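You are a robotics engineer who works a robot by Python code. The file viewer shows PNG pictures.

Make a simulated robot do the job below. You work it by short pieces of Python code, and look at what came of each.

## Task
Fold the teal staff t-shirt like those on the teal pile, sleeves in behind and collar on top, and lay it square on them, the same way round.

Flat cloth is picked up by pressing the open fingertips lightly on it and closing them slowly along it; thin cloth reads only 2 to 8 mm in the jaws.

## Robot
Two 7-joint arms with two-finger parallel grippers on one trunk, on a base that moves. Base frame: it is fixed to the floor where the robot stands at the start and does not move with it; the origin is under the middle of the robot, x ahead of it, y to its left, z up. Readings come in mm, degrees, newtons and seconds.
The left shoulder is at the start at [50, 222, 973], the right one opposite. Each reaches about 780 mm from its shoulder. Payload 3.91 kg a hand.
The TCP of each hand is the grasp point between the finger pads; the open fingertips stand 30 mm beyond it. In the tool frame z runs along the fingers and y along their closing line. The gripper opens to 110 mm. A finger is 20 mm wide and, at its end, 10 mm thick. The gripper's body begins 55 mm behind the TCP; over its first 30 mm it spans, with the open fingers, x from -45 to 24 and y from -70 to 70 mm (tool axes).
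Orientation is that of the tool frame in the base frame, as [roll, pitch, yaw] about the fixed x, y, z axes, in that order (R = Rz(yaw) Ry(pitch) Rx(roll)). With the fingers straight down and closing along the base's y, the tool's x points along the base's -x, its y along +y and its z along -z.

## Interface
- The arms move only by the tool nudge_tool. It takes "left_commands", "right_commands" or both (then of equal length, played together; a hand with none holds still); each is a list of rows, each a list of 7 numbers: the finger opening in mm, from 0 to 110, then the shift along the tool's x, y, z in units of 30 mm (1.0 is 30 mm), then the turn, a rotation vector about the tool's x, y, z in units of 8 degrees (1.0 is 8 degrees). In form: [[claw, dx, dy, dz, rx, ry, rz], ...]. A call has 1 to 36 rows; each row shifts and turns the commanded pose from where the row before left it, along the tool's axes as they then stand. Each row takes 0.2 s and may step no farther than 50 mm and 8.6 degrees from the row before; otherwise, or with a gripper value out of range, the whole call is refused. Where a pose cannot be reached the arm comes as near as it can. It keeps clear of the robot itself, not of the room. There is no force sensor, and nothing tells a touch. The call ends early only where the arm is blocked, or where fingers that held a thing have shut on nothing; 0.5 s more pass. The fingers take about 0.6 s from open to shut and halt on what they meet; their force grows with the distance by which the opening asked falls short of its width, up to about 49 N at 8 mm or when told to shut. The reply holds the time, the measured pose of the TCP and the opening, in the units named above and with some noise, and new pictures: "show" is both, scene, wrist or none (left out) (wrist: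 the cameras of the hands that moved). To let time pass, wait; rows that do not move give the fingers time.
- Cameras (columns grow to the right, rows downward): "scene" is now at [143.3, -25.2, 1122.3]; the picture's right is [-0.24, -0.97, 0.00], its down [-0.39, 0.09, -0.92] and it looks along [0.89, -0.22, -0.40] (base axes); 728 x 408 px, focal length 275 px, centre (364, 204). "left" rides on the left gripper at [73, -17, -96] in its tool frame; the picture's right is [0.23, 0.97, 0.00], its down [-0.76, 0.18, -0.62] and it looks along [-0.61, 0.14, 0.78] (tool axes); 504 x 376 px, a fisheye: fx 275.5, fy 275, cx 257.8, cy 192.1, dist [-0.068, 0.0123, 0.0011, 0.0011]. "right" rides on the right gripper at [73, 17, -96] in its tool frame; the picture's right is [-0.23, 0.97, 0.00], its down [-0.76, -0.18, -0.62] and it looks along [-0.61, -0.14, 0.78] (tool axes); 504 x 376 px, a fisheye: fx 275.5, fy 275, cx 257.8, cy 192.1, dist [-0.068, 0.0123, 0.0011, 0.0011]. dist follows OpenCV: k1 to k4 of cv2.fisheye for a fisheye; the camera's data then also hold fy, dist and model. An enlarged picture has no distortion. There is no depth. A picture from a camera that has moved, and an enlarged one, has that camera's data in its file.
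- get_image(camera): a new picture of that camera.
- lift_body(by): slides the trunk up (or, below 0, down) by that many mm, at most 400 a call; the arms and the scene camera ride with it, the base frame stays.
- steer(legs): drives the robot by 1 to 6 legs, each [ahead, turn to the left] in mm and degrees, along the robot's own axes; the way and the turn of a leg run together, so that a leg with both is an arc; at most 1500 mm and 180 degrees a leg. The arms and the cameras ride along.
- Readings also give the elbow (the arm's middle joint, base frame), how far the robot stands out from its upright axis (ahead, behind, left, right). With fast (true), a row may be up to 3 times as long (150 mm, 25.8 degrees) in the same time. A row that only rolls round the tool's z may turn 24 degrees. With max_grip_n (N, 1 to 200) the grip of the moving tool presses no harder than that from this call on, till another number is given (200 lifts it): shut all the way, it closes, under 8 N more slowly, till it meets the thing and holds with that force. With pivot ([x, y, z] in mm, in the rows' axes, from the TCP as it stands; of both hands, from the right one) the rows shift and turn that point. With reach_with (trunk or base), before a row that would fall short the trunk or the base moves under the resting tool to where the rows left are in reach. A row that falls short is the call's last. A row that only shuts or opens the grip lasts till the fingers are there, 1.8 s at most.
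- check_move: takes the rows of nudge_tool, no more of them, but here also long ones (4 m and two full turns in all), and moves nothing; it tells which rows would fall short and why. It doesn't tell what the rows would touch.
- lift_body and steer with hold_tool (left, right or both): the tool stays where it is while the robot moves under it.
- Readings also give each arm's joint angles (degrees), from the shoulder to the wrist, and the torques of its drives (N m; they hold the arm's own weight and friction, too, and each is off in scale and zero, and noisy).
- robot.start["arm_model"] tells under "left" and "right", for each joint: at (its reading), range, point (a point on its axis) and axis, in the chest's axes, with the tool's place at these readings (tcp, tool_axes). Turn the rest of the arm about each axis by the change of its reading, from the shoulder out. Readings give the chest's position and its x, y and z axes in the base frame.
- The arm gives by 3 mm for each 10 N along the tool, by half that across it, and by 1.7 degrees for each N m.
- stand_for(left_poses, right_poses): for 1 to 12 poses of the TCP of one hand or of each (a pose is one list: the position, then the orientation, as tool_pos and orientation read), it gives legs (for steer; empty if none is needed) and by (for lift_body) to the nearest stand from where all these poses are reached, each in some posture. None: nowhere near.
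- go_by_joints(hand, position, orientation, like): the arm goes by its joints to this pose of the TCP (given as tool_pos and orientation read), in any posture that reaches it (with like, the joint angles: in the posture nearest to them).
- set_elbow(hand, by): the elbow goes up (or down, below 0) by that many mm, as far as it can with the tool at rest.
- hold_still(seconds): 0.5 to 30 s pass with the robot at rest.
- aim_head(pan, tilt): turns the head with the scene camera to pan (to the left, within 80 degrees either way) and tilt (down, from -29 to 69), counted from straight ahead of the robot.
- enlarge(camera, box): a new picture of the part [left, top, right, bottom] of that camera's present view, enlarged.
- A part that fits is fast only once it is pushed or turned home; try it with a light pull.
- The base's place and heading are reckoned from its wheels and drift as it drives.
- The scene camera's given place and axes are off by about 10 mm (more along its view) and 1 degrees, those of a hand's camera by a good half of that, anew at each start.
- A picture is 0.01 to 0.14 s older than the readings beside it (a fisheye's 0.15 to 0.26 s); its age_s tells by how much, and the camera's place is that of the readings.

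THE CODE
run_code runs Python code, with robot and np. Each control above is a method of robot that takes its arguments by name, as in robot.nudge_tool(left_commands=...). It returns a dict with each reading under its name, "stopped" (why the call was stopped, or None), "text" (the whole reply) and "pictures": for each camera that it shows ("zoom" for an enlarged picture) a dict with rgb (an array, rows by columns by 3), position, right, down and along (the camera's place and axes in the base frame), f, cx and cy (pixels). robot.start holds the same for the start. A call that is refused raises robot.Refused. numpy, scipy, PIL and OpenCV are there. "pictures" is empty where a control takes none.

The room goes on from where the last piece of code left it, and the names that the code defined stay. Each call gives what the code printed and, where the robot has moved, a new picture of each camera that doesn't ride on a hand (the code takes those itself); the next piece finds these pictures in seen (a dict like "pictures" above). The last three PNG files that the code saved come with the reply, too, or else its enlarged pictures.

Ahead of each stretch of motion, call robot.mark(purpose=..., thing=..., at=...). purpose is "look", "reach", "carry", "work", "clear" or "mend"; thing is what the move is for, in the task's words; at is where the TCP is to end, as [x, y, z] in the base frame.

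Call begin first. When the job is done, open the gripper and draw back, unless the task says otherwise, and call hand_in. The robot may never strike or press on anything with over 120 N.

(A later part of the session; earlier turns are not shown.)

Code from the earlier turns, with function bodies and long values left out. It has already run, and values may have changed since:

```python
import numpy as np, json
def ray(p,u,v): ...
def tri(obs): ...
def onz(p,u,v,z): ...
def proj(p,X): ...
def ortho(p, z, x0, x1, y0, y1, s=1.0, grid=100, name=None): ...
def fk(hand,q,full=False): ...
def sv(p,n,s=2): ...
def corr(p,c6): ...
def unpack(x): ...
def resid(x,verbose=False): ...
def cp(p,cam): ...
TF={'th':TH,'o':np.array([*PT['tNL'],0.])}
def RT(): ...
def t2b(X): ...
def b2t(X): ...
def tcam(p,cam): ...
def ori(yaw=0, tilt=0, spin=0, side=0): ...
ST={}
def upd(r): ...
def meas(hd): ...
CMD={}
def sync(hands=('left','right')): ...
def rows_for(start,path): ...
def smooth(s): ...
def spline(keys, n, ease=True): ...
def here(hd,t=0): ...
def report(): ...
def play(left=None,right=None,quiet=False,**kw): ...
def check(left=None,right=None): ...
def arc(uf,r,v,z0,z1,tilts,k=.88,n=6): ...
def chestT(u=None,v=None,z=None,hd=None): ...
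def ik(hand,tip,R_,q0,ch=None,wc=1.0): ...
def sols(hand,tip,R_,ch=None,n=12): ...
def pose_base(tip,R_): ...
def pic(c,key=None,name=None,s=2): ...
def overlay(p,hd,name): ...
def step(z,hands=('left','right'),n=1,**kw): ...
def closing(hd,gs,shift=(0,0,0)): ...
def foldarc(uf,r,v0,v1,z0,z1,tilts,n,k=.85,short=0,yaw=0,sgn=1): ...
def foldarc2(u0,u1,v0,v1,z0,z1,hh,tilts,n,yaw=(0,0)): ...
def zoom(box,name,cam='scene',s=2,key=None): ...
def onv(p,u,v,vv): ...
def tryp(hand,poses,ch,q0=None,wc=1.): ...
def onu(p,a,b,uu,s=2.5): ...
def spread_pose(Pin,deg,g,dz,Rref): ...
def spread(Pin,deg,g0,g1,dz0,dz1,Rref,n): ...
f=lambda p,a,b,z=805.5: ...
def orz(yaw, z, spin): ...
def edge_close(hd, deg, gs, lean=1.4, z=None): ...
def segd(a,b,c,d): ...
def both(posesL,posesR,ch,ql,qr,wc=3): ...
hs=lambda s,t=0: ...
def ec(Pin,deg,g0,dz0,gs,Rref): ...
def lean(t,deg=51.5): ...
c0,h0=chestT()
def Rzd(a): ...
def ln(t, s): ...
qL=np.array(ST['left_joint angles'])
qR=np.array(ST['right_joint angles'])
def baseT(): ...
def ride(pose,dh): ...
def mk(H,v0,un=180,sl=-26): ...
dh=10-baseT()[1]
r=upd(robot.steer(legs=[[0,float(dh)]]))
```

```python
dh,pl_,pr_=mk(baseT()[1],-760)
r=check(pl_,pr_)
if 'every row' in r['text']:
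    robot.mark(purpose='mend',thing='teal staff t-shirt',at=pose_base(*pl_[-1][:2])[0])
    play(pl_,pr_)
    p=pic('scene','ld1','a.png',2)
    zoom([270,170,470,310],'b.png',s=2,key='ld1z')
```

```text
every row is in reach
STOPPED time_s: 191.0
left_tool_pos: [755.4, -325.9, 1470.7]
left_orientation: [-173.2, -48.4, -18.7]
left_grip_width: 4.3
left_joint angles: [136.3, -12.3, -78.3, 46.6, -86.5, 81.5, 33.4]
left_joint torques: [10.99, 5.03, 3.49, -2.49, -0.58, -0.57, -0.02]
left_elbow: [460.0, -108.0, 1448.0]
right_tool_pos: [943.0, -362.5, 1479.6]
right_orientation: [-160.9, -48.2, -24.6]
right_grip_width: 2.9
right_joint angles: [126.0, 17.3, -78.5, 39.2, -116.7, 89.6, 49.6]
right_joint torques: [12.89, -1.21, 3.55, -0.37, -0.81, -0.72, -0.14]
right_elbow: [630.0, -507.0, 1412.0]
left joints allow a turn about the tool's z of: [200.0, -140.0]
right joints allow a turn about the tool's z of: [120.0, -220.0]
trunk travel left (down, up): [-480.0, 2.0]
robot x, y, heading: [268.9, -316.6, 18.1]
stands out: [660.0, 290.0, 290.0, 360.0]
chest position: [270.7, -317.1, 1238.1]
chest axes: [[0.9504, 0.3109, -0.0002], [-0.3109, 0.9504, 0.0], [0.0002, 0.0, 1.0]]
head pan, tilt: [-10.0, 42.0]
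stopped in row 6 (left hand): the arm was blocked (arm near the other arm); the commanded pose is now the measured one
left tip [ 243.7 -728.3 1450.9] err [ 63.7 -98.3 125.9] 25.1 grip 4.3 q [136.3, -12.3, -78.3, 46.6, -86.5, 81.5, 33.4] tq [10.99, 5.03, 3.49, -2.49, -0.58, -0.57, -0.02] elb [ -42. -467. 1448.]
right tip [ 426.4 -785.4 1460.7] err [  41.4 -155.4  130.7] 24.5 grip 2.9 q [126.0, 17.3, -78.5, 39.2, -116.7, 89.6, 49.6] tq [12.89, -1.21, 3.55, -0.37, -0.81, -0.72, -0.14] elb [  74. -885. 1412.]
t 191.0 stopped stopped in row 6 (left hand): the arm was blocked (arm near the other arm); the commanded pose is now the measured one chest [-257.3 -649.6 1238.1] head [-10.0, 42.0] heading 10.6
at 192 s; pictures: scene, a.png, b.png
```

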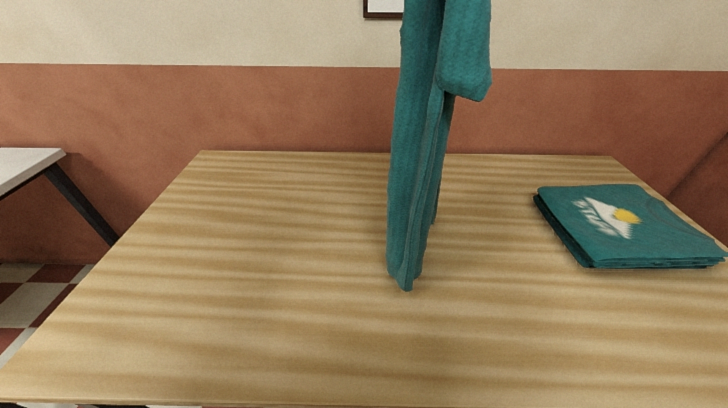

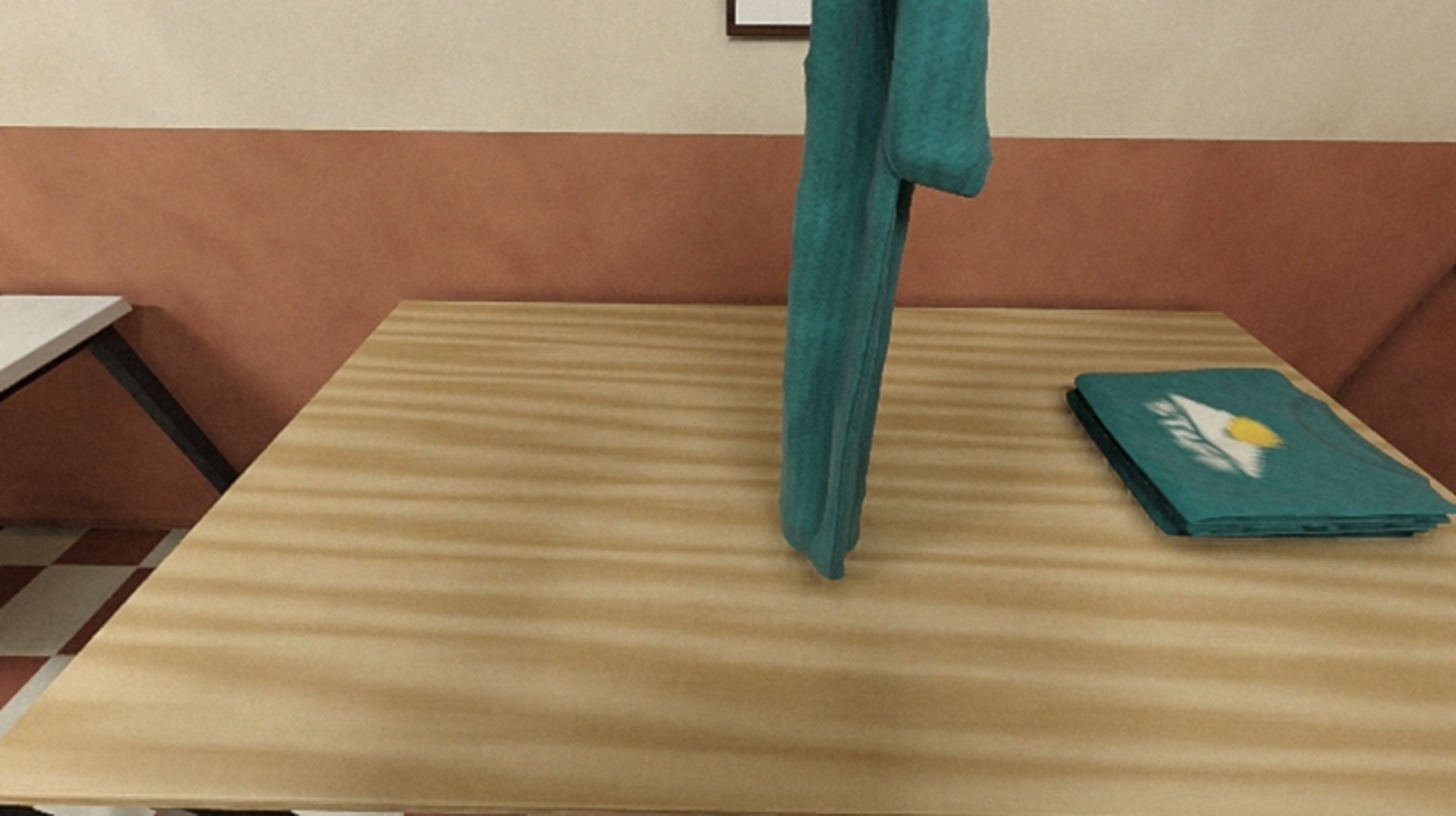

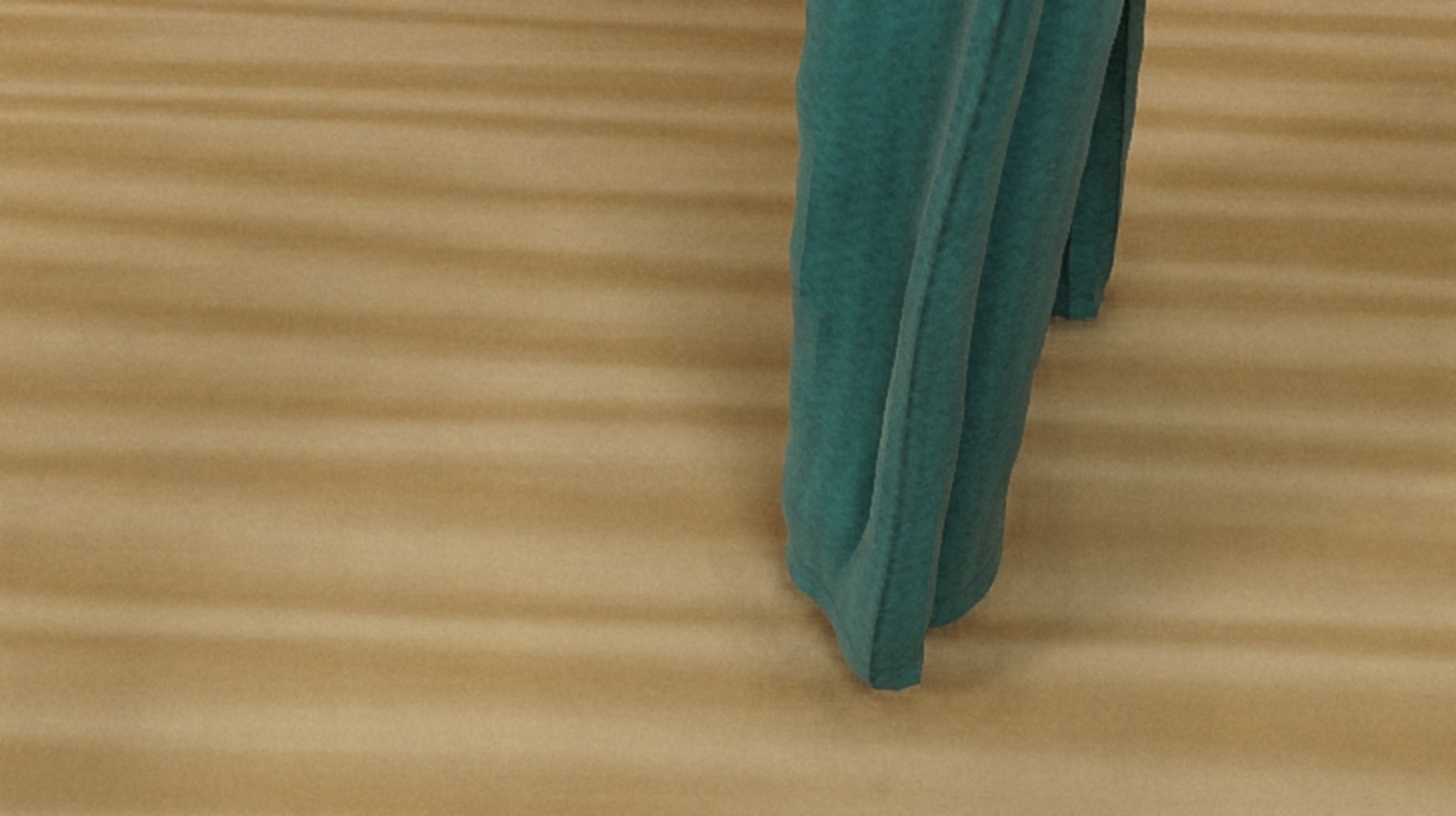

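```python
sync()
def camgap(tl,Rl,tr,Rr,ql,qr,ch):
    ql,el,ml,_=ik('left',tl,Rl,ql,ch,3);qr,er,mr,_=ik('right',tr,Rr,qr,ch,3)
    Tl,Al,pl,_=fk('left',ql,True);Tr,Ar,pr,_=fk('right',qr,True)
    cl=Tl+Al@np.array([73,-17,-96.]);cr=Tr+Ar@np.array([73,17,-96.])
    SL=[(pl[3],pl[5]),(pl[5],Tl-55*Al[:,2]),(cl,cl+1e-3)];SR=[(pr[3],pr[5]),(pr[5],Tr-55*Ar[:,2]),(cr,cr+1e-3)]
    return ql,qr,[round(segd(*a,*b)) for a in SL for b in SR],round(el,1),round(er,1)
qL=np.array(ST['left_joint angles']);qR=np.array(ST['right_joint angles'])
ch=chestT()
print('now',camgap(*CMD['left'],*CMD['right'],qL,qR,ch)[2:])
print('blocked at',camgap(*pl_[5][:2],*pr_[5][:2],qL,qR,ch)[2:])
kl=[here('left'),(.25,(228,-728,1448),ln(46,-30),0),(.55,(200,-690,1405),ln(40,-26),0),(1,(180,-600,1320),ln(32,-12),0)]
kr=[here('right'),(.25,(433,-732,1458),ln(50,14),0),(.55,(405,-690,1416),ln(45,16),0),(1,(385,-600,1326),ln(37,16),0)]
pl_,pr_=spline(kl,18),spline(kr,18)
ql,qr=qL,qR
for a,b in zip(pl_[::2],pr_[::2]):
    ql,qr,g,el,er=camgap(*a[:2],*b[:2],ql,qr,ch);print(a[0].round(),np.linalg.norm(a[0]-b[0]).round(),g,el,er,ql.round(),qr.round())
r=check(pl_,pr_)
```

```text
now ([173, 191, 311, 102, 131, 227, 78, 80, 196], 0.1, 0.0)
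blocked at ([158, 192, 312, 69, 130, 229, 70, 79, 196], 0.1, 0.1)
[ 242. -728. 1451.] 193.0 [176, 194, 313, 102, 132, 229, 84, 85, 199] 0.1 0.0 [138. -11. -82.  48. -81.  79.  37.] [ 131.   17.  -93.   38. -102.   84.   49.]
[ 237. -728. 1450.] 198.0 [186, 202, 320, 106, 138, 235, 101, 102, 207] 0.1 0.0 [137.  -8. -81.  51. -80.  78.  46.] [ 130.   17.  -91.   37. -100.   82.   41.]
[ 229. -728. 1448.] 204.0 [202, 218, 329, 115, 150, 243, 128, 129, 220] 0.0 0.0 [135.  -5. -79.  57. -80.  75.  60.] [128.  16. -88.  35. -96.  80.  31.]
[ 217. -720. 1438.] 209.0 [204, 220, 331, 119, 155, 248, 129, 130, 221] 0.0 0.0 [135.  -2. -79.  62. -79.  76.  64.] [128.  16. -88.  37. -94.  80.  33.]
[ 204. -698. 1414.] 206.0 [214, 221, 329, 138, 161, 250, 135, 135, 221] 0.0 0.0 [133.   4. -79.  71. -78.  77.  67.] [127.  19. -88.  47. -93.  81.  40.]
[ 195. -676. 1390.] 205.0 [213, 218, 327, 146, 164, 251, 134, 134, 220] 0.0 0.0 [132.   8. -80.  77. -77.  78.  68.] [126.  19. -89.  52. -91.  81.  45.]
[ 188. -652. 1367.] 205.0 [211, 215, 325, 152, 167, 252, 131, 131, 218] 0.0 0.0 [132.  11. -82.  83. -76.  80.  69.] [124.  18. -90.  54. -91.  80.  48.]
[ 183. -628. 1345.] 205.0 [209, 213, 323, 157, 169, 254, 129, 129, 216] 0.0 0.0 [131.  15. -84.  88. -76.  81.  69.] [123.  16. -91.  55. -90.  80.  51.]
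[ 181. -608. 1327.] 205.0 [207, 211, 322, 160, 170, 254, 127, 127, 215] 0.0 0.0 [130.  18. -85.  91. -76.  81.  68.] [121.  14. -91.  55. -90.  79.  53.]
every row is in reach
at 195 s; pictures: scene
```

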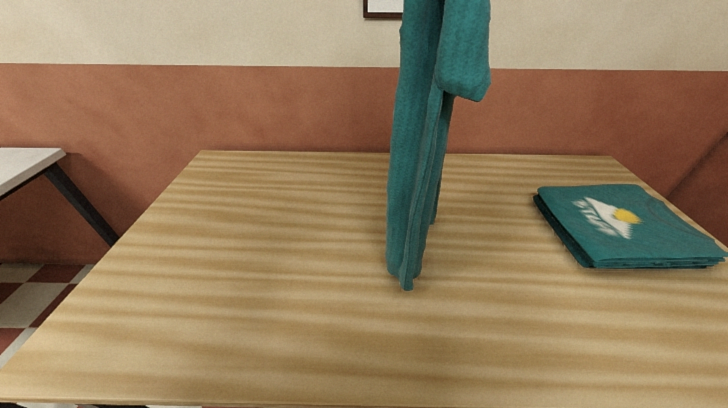

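```python
kl=[here('left'),(.25,(228,-728,1448),ln(46,-30),0),(.55,(200,-695,1405),ln(40,-26),0),(1,(180,-615,1320),ln(32,-12),0)]
kr=[here('right'),(.25,(433,-732,1458),ln(50,14),0),(.55,(405,-695,1416),ln(45,16),0),(1,(385,-615,1326),ln(37,16),0)]
pl_,pr_=spline(kl,18),spline(kr,18)
robot.mark(purpose='mend',thing='teal staff t-shirt',at=pose_base(*pl_[-1][:2])[0])
r=play(pl_,pr_)
if r['stopped']: sync()
p=pic('scene','ld1','a.png',2)
zoom([290,170,490,310],'b.png',s=2,key='ld1z');
```

```text
left tip [ 179.4 -615.8 1319.3] err [-0.6 -0.8 -0.7] 0.4 grip 4.3 q [125.4, 15.6, -80.0, 91.3, -80.7, 85.7, 70.8] tq [10.98, 1.74, 5.72, -2.15, -0.42, -0.4, 0.05] elb [ -29. -319. 1410.]
right tip [ 384.9 -616.  1325.6] err [-0.1 -1.  -0.4] 0.4 grip 2.9 q [112.0, 14.7, -73.6, 57.3, -105.2, 87.5, 52.7] tq [13.5, 1.53, 5.92, -0.81, -0.56, -0.72, -0.22] elb [ 108. -865. 1353.]
t 199.1 stopped None chest [-257.4 -649.6 1238.1] head [-10.0, 42.0] heading 10.6
at 200 s; pictures: scene, a.png, b.png
```

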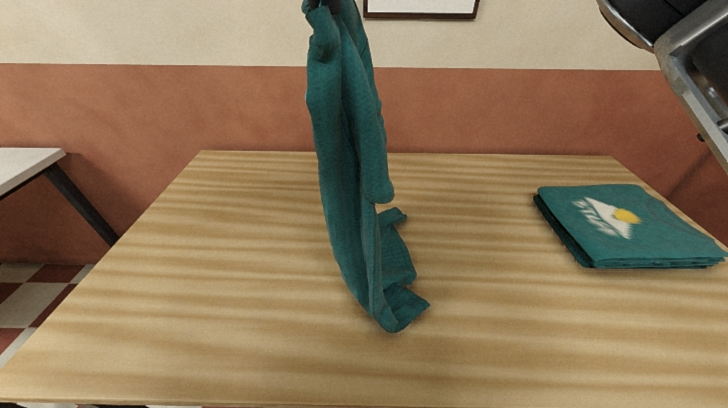

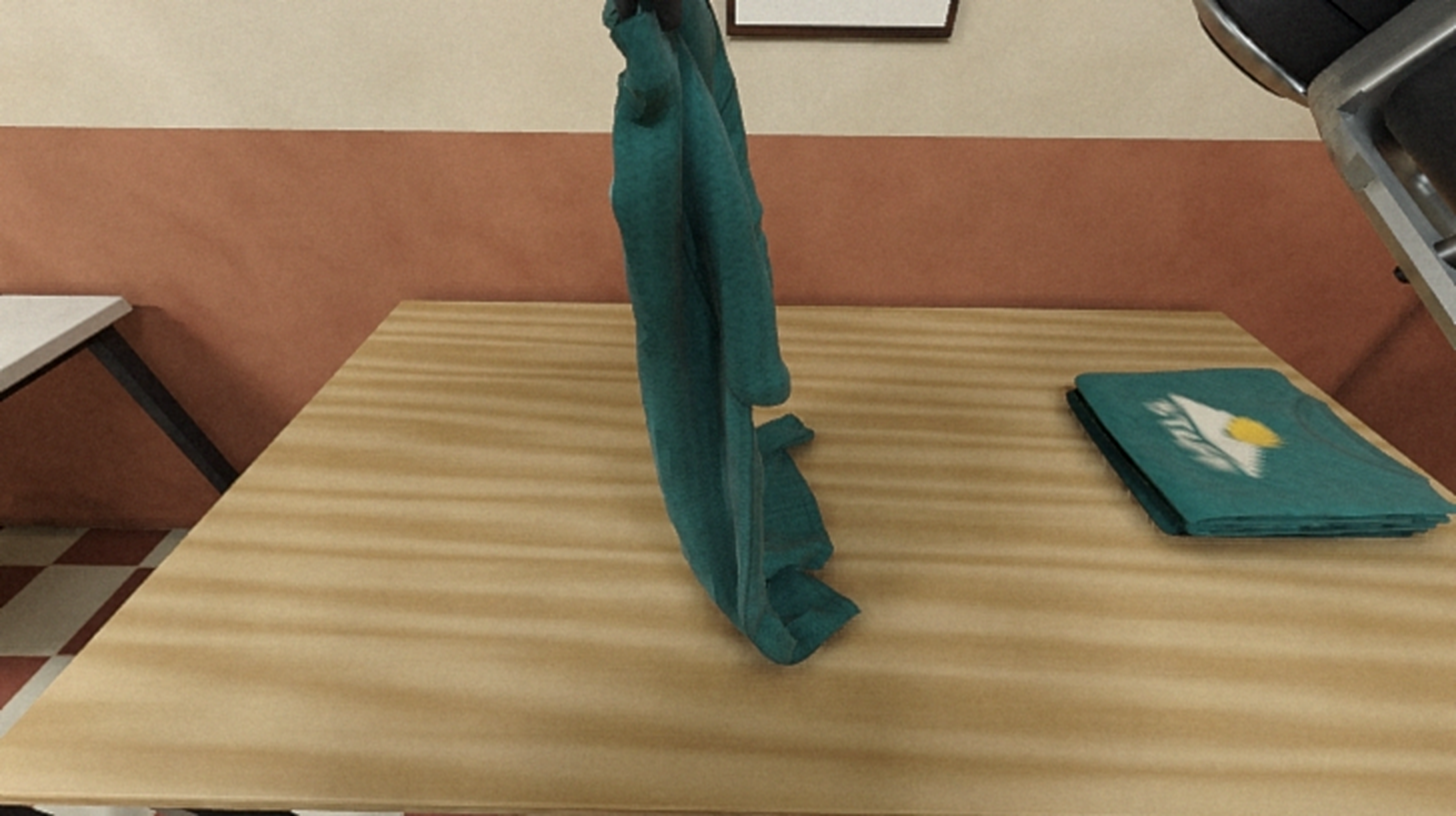

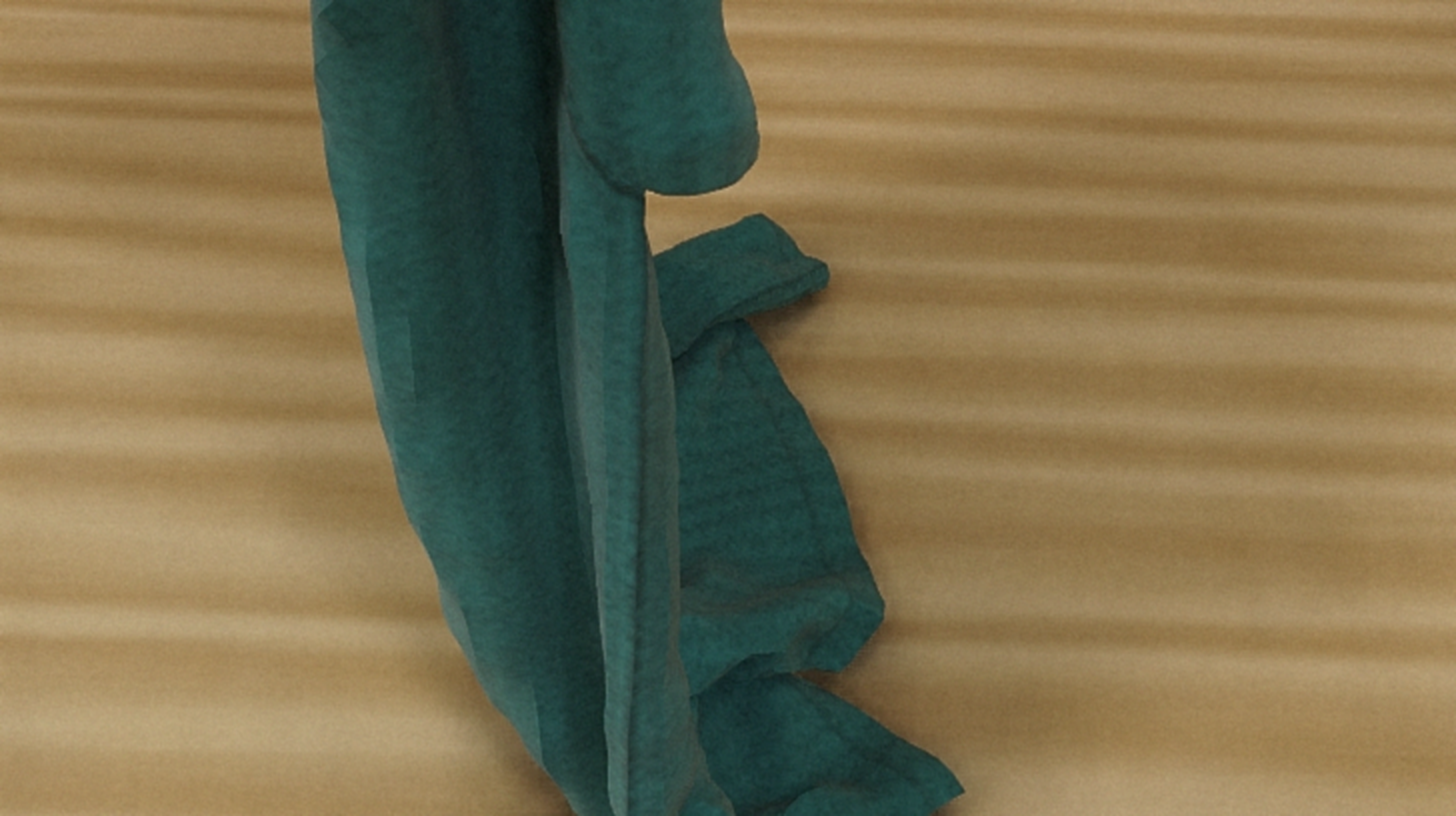

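```python
kl=[here('left'),(1,(180,-410,1115),ln(25,12),0)];kr=[here('right'),(1,(385,-410,1117),ln(30,24),0)]
pl_,pr_=spline(kl,14),spline(kr,14)
r=check(pl_,pr_)
if 'every row' in r['text']:
    robot.mark(purpose='mend',thing='teal staff t-shirt',at=pose_base(*pl_[-1][:2])[0])
    r=play(pl_,pr_)
    if r['stopped']: sync()
    p=pic('scene','ld2','a.png',2)
    zoom([220,170,480,350],'b.png',s=2,key='ld2z')
    ortho(tcam(p,'s'),805,-20,620,-900,-250,1.4,50,'c.png');
```

```text
every row is in reach
left tip [ 179.4 -411.1 1114.1] err [-0.6 -1.1 -0.9] 0.5 grip 4.3 q [111.6, 40.7, -100.6, 115.7, -100.9, 84.9, 64.5] tq [11.84, -0.98, 6.23, -1.21, -0.38, 0.14, -0.07] elb [ -63. -205. 1322.]
right tip [ 385.3 -410.9 1115.9] err [ 0.3 -0.9 -1.1] 0.4 grip 2.9 q [93.8, -19.6, -77.0, 19.1, -107.9, 61.8, 50.8] tq [15.65, 2.11, 2.34, 0.77, -0.35, -0.78, -0.12] elb [  79. -693. 1261.]
t 203.5 stopped None chest [-257.5 -649.5 1238.2] head [-10.0, 42.0] heading 10.6
at 205 s; pictures: scene, a.png, b.png, c.png
```

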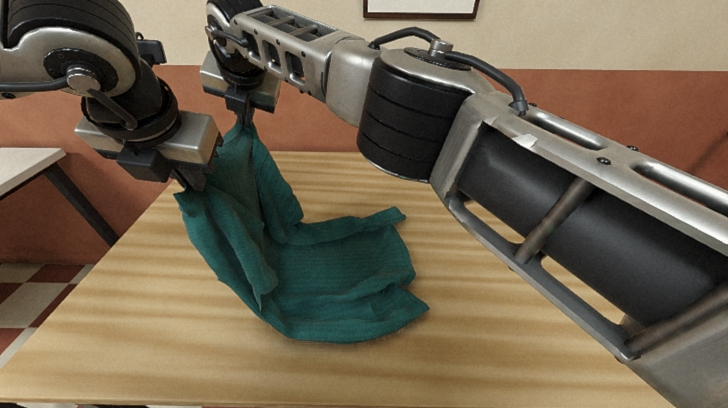

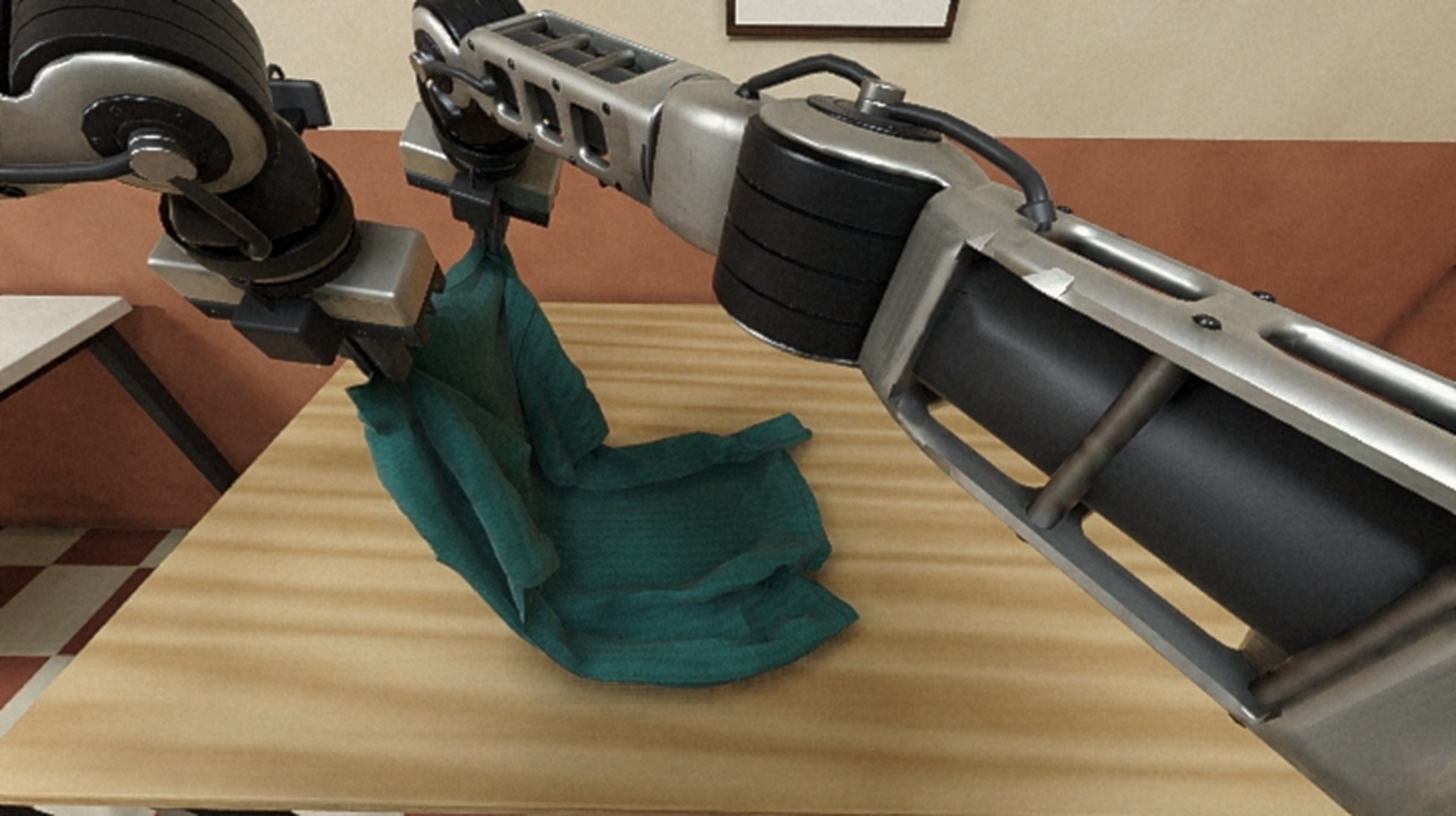

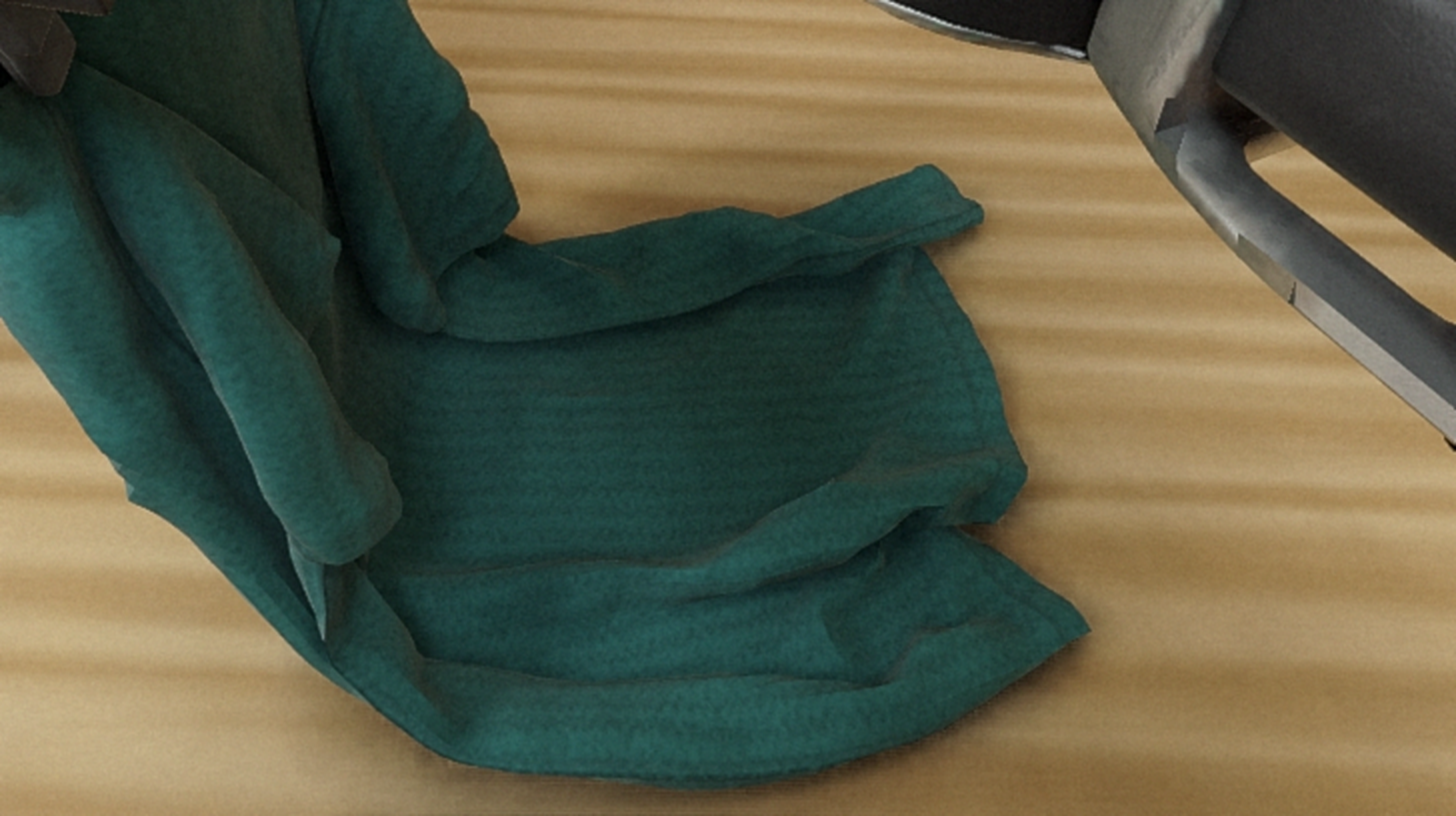

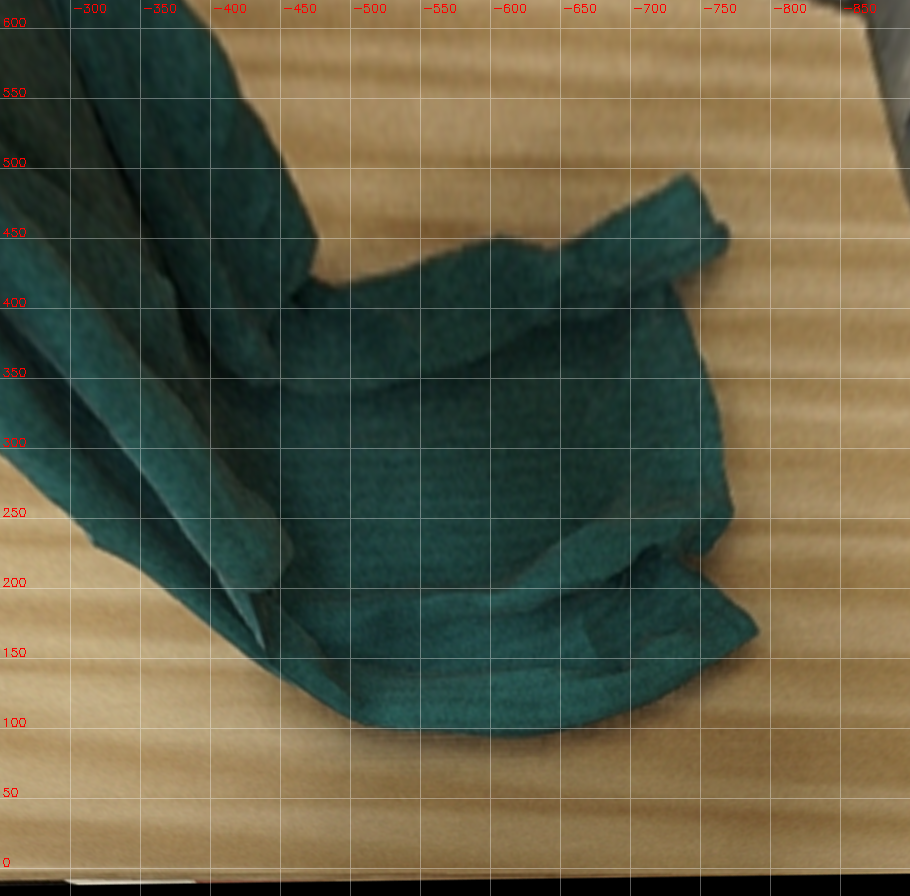

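```python
robot.mark(purpose='mend',thing='teal staff t-shirt',at=pose_base(*CMD['left'])[0])
r=upd(robot.steer(legs=[[0,39],[110,0]],hold_tool='both'));sync();report();print(baseT(),ST['stands out'])
sv(r['pictures']['scene'],'a.png',2)
kl=[here('left'),(1,(180,-105,812),ln(12,15),0)];kr=[here('right'),(1,(385,-105,812),ln(22,25),0)]
pl_,pr_=spline(kl,20),spline(kr,20)
r=check(pl_,pr_)
qL=np.array(ST['left_joint angles']);qR=np.array(ST['right_joint angles'])
for cz in (1238,1150,1080):
    print(cz);both([pl_[9][:2],pl_[-1][:2]],[pr_[9][:2],pr_[-1][:2]],chestT(z=cz),qL,qR)
```

```text
left tip [ 181.  -414.6 1114.6] err [0. 0. 0.] 0.0 grip 4.3 q [110.0, -11.3, -91.0, 95.2, -98.0, 79.4, 59.6] tq [10.28, 2.27, 6.12, -1.36, -0.48, 0.04, 0.02] elb [ -88. -229. 1336.]
right tip [ 386.4 -416.8 1115.5] err [0. 0. 0.] 0.0 grip 2.9 q [86.7, 73.8, -74.7, 120.0, -115.3, 81.8, 96.0] tq [8.46, 1.04, 7.94, -0.84, -0.97, -0.38, -0.16] elb [ 294. -778. 1238.]
t 213.4 stopped None chest [-186.9 -566.3 1238.3] head [-10.0, 42.0] heading 49.8
(array([-189.59121928, -567.09528417]), np.float64(49.78380410124209)) [500.0, 290.0, 290.0, 570.0]
right hand would fall short: row 19, 20 (row 19: the arm is stretched; short by 15.0 mm and 0.0 degrees; no clear posture reaches the last pose from here; it does with the base 100.0 mm ahead and 0.0 to the left; with reach_with the robot looks for a place from which the rows are in reach)
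1238
[ 180. -260.  963.] L [  89.    3. -102.   89. -113.   72.   42.] 0.0 26 | R [  78.   44.  -90.   90. -128.   63.  106.] 0.0 36 gap 176 wl [390. -59. -71.] el [348. 220. -11.]
[ 180. -105.  812.] L [  69.    1.  -99.   46. -117.   58.    7.] 0.0 24 | R [  65.   -4.  -84.    8. -115.   33.   71.] 21.5 6 gap 166 wl [ 518.   18. -218.] el [ 326.  206. -111.]
1150
[ 180. -260.  963.] L [ 102.    4. -100.   90. -100.   74.   39.] 0.0 27 | R [  91.   45.  -92.   93. -118.   70.  102.] 0.0 45 gap 176 wl [390. -59.  17.] el [343. 223.  57.]
[ 180. -105.  812.] L [  79.    6.  -99.   60. -112.   67.   11.] 0.0 29 | R [  75.    1.  -93.   21. -107.   46.   77.] 0.2 19 gap 169 wl [ 518.   18. -130.] el [342. 236. -59.]
1080
[ 180. -260.  963.] L [111.   4. -98.  88. -90.  77.  35.] 0.0 27 | R [ 101.   45.  -93.   91. -109.   75.   99.] 0.0 40 gap 176 wl [390. -59.  87.] el [329. 222. 105.]
[ 180. -105.  812.] L [  88.    9.  -99.   66. -105.   72.   12.] 0.0 32 | R [  83.    9.  -93.   36. -108.   54.   84.] 0.0 32 gap 171 wl [518.  18. -60.] el [347. 247. -15.]
at 214 s; pictures: scene, a.png
```

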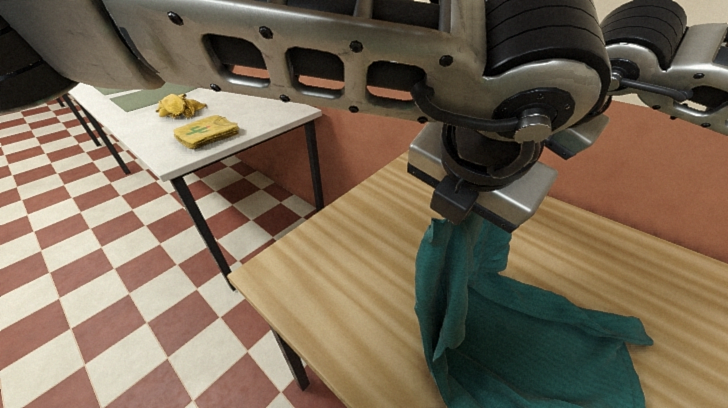

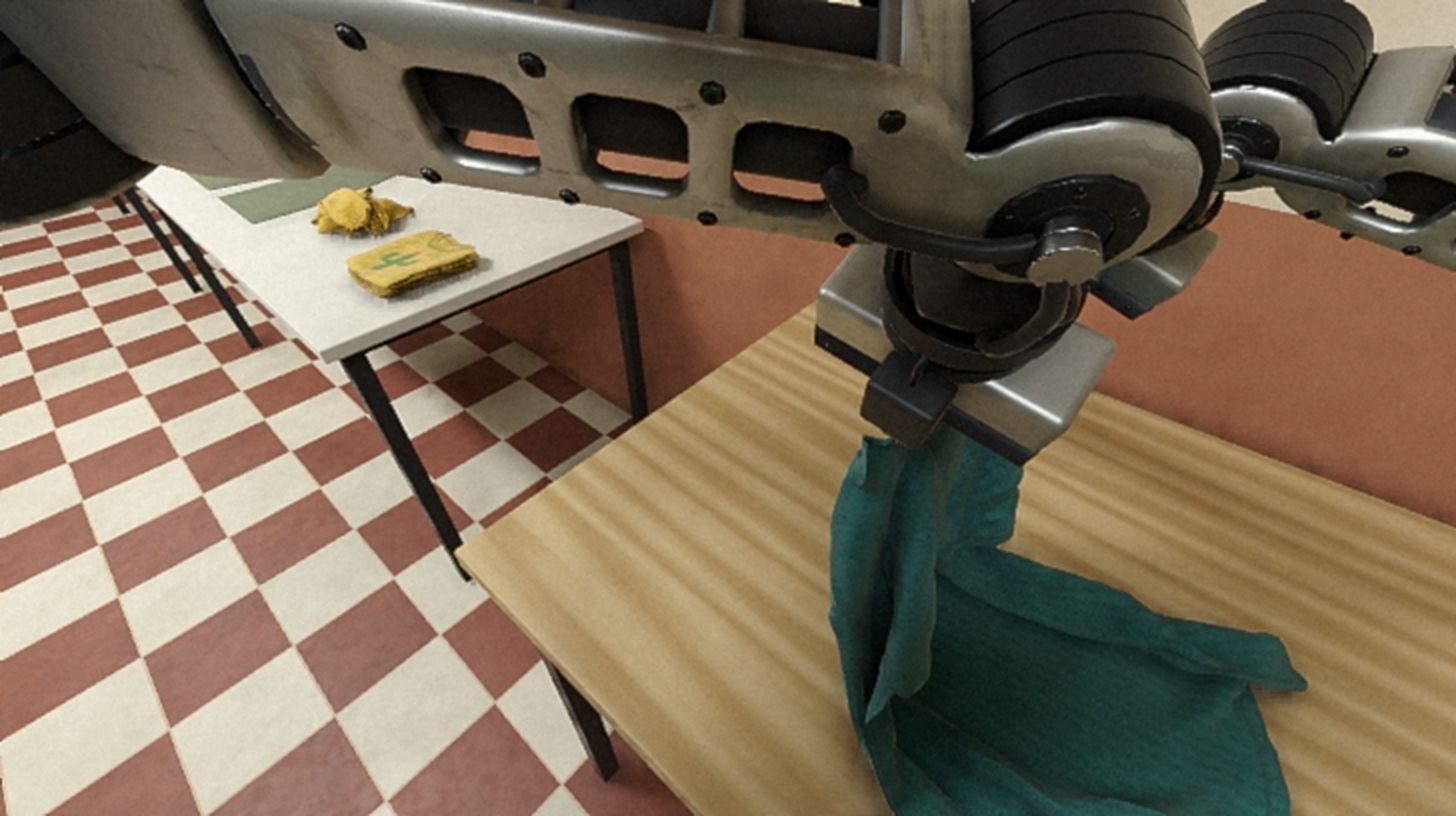

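```python
kl=[here('left'),(1,(180,-118,815),ln(10,10),0)];kr=[here('right'),(1,(385,-118,815),ln(20,18),0)]
robot.mark(purpose='mend',thing='teal staff t-shirt',at=pose_base(*kl[-1][1:3])[0])
r=upd(robot.lift_body(by=-130,hold_tool='both'));sync()
kl[0]=here('left');kr[0]=here('right')
pl_,pr_=spline(kl,20),spline(kr,20)
r=check(pl_,pr_)
if 'every row' in r['text']:
    r=play(pl_,pr_)
    if r['stopped']: sync()
    p=pic('scene','ld3','a.png',2)
    pic('left','ld3l','b.png',2);pic('right','ld3r','c.png',2)
```

```text
every row is in reach
left tip [ 178.7 -118.5  814.7] err [-1.3 -0.5 -0.3] 0.3 grip 4.3 q [86.5, 6.7, -101.4, 61.6, -98.8, 69.2, 8.5] tq [15.67, 0.73, 4.78, 0.12, -0.5, -0.06, 0.01] elb [-141. -148. 1087.]
right tip [ 384.6 -117.8  814.5] err [-0.4  0.2 -0.5] 0.3 grip 2.9 q [78.1, 2.0, -79.1, 23.1, -118.1, 60.3, 74.6] tq [16.01, 0.77, 2.3, 0.97, -0.43, -0.39, -0.12] elb [ 198. -445. 1051.]
t 220.7 stopped None chest [-187.1 -566.6 1109.3] head [-10.0, 42.0] heading 49.8
at 221 s; pictures: scene, a.png, b.png, c.png
```

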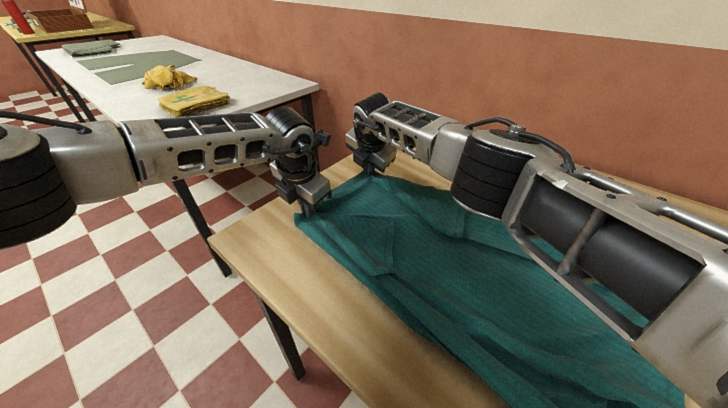

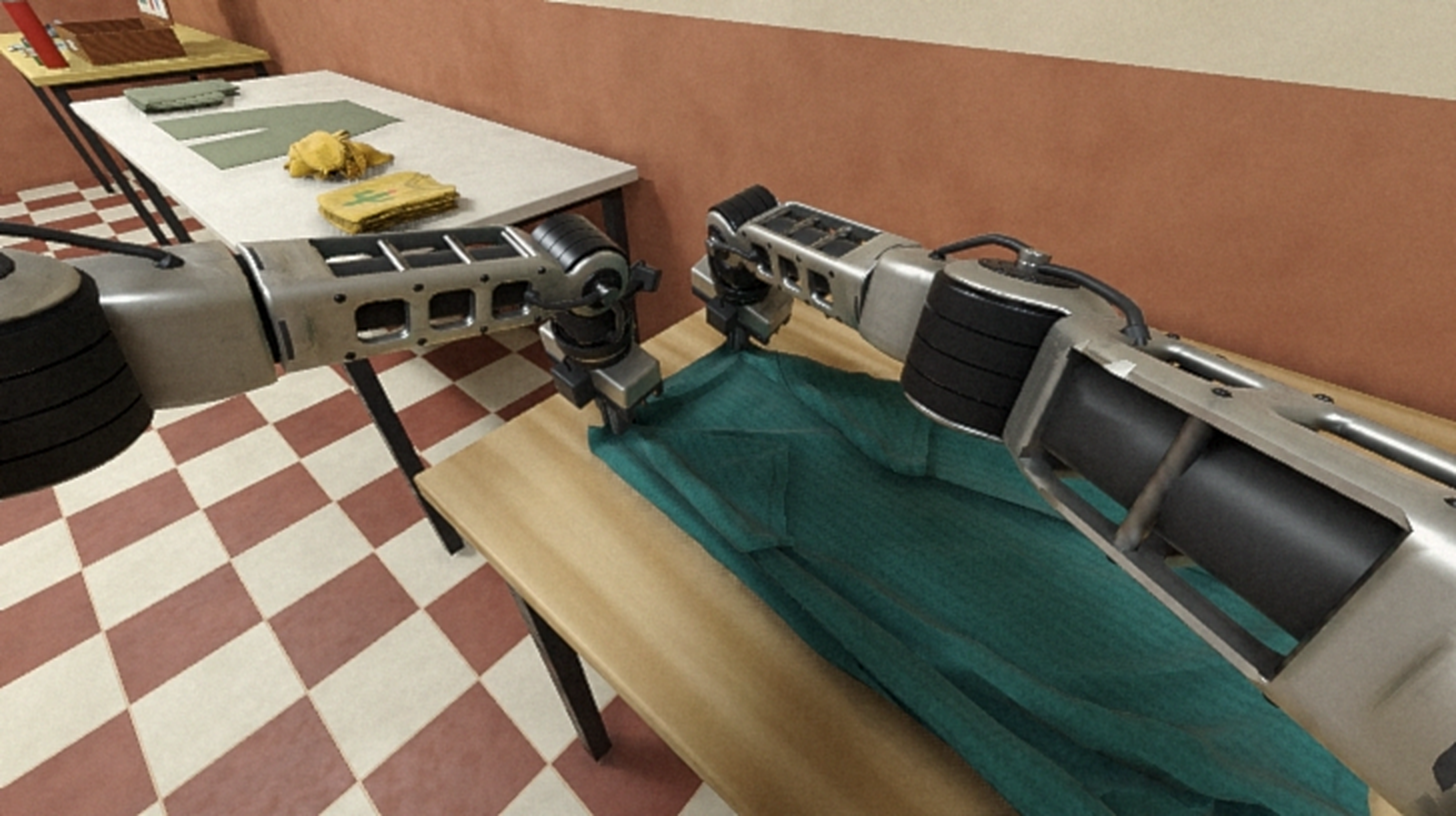

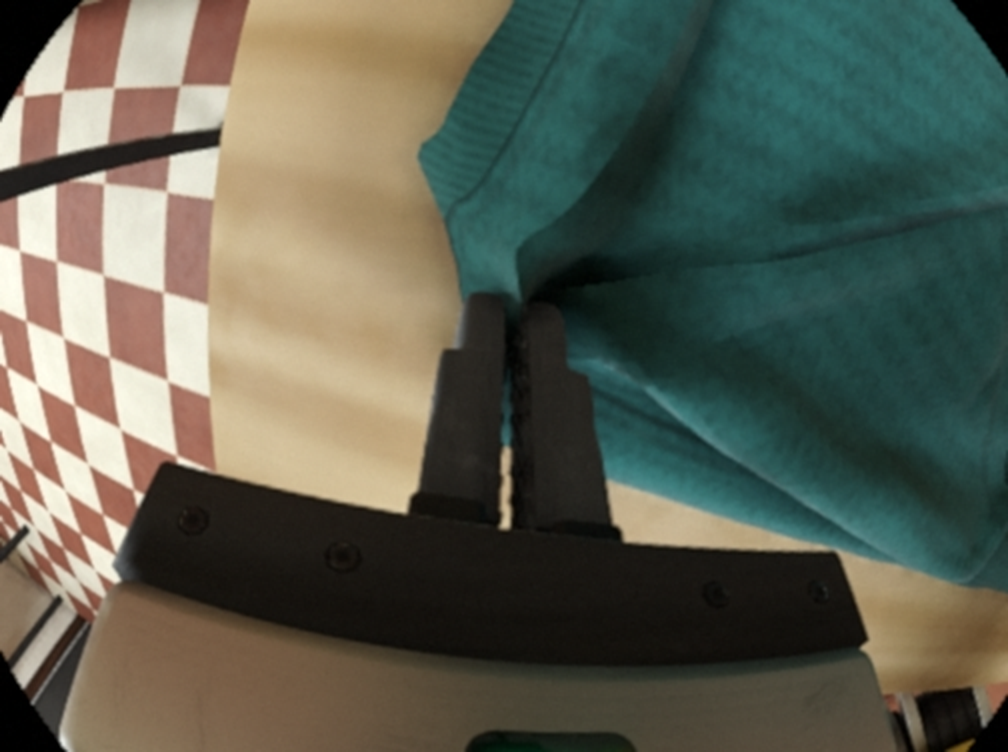

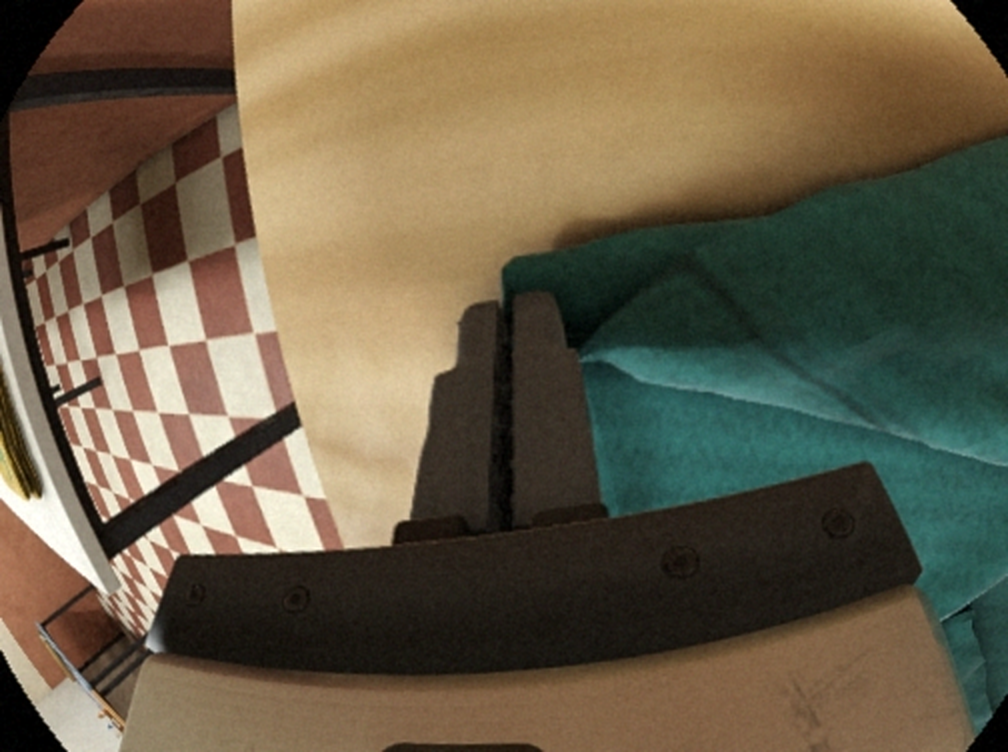

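```python
def rel(hd,z,gs):
    p,R_=CMD[hd];y=R_[:,1]*np.sign(R_[1,1])
    p0=np.array([p[0],p[1],z])
    return [(p0,R_,0)]+[(p0+y*(g-4)/2,R_,g) for g in gs]
pl_=rel('left',809,[14,26,38,46]);pr_=rel('right',810,[14,26,38,46])
kl=[(0,)+pl_[-1],(.3,pl_[-1][0]+[0,0,60],pl_[-1][1],46),(1,(190,-200,1010),ln(10,5),46)]
kr=[(0,)+pr_[-1],(.3,pr_[-1][0]+[-5,-8,60],pr_[-1][1],46),(1,(400,-330,1010),ln(12,5),46)]
pl_+=spline(kl,11);pr_+=spline(kr,11)
r=check(pl_,pr_)
if 'every row' in r['text']:
    robot.mark(purpose='clear',thing='teal staff t-shirt',at=pose_base(*pl_[-1][:2])[0])
    r=play(pl_,pr_)
    if r['stopped']: sync()
    p=pic('scene','ld4');pl=pic('left','ld4l');pr=pic('right','ld4r')
    ortho(tcam(pl,'l'),806,0,600,-850,0,1.5,50,'a.png');ortho(tcam(pr,'r'),806,0,600,-850,0,1.5,50,'b.png');ortho(tcam(p,'s'),806,0,600,-850,0,1.5,50,'c.png')
```

```text
right hand would fall short: row 3, 4 (row 3: the arm is stretched; short by 6.0 mm and 0.0 degrees; another posture of the arm reaches the last pose; with reach_with the robot looks for a place from which the rows are in reach)
at 221 s; pictures: scene
```

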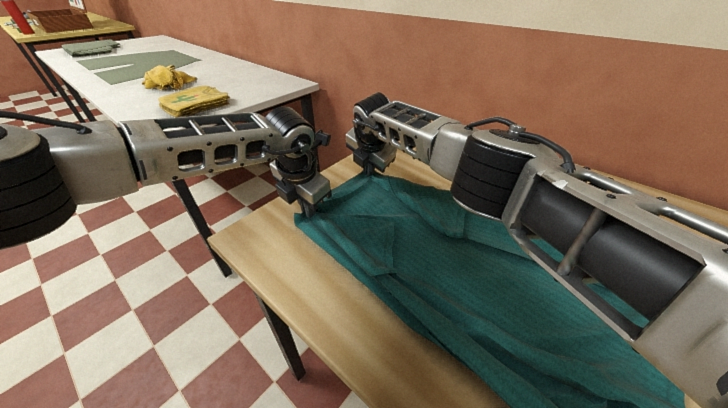

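```python
pl_=rel('left',809,[14,26,38,46])
p,R_=CMD['right'];pr_=[]
for i,g in enumerate([0,14,26,38,46]):
    Rn=ln(21+i,18+i);y=Rn[:,1]*np.sign(Rn[1,1]);pr_.append((np.array([385,-118,812.])+y*max(g-4,0)/2,Rn,g))
kl=[(0,)+pl_[-1],(.3,pl_[-1][0]+[0,0,60],pl_[-1][1],46),(1,(190,-200,1010),ln(10,5),46)]
kr=[(0,)+pr_[-1],(.3,pr_[-1][0]+[-5,-12,60],pr_[-1][1],46),(1,(400,-330,1010),ln(12,5),46)]
pl_+=spline(kl,11);pr_+=spline(kr,11)
r=check(pl_,pr_)
if 'every row' in r['text']:
    robot.mark(purpose='clear',thing='teal staff t-shirt',at=pose_base(*pl_[-1][:2])[0])
    r=play(pl_,pr_)
    if r['stopped']: sync()
    p=pic('scene','ld4');pl=pic('left','ld4l');pr=pic('right','ld4r')
    ortho(tcam(pl,'l'),806,0,600,-850,0,1.5,50,'a.png');ortho(tcam(pr,'r'),806,0,600,-850,0,1.5,50,'b.png');ortho(tcam(p,'s'),806,0,600,-850,0,1.5,50,'c.png')
```

```text
every row is in reach
left tip [ 189.2 -199.9 1009.6] err [-0.8  0.1 -0.4] 0.1 grip 45.4 q [104.4, 2.5, -89.1, 65.0, -84.7, 88.9, 13.5] tq [14.78, 0.74, 5.75, -0.93, -0.13, -0.15, -0.1] elb [-130. -169. 1184.]
right tip [ 399.7 -330.3 1009.5] err [-0.3 -0.3 -0.5] 0.1 grip 45.7 q [93.8, 42.5, -73.6, 77.2, -103.3, 102.6, 81.1] tq [13.45, 0.01, 6.57, -0.2, -0.43, -0.02, -0.14] elb [ 307. -618. 1130.]
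t 224.7 stopped None chest [-186.9 -566.2 1109.2] head [-10.0, 42.0] heading 49.8
at 225 s; pictures: scene, a.png, b.png, c.png
```

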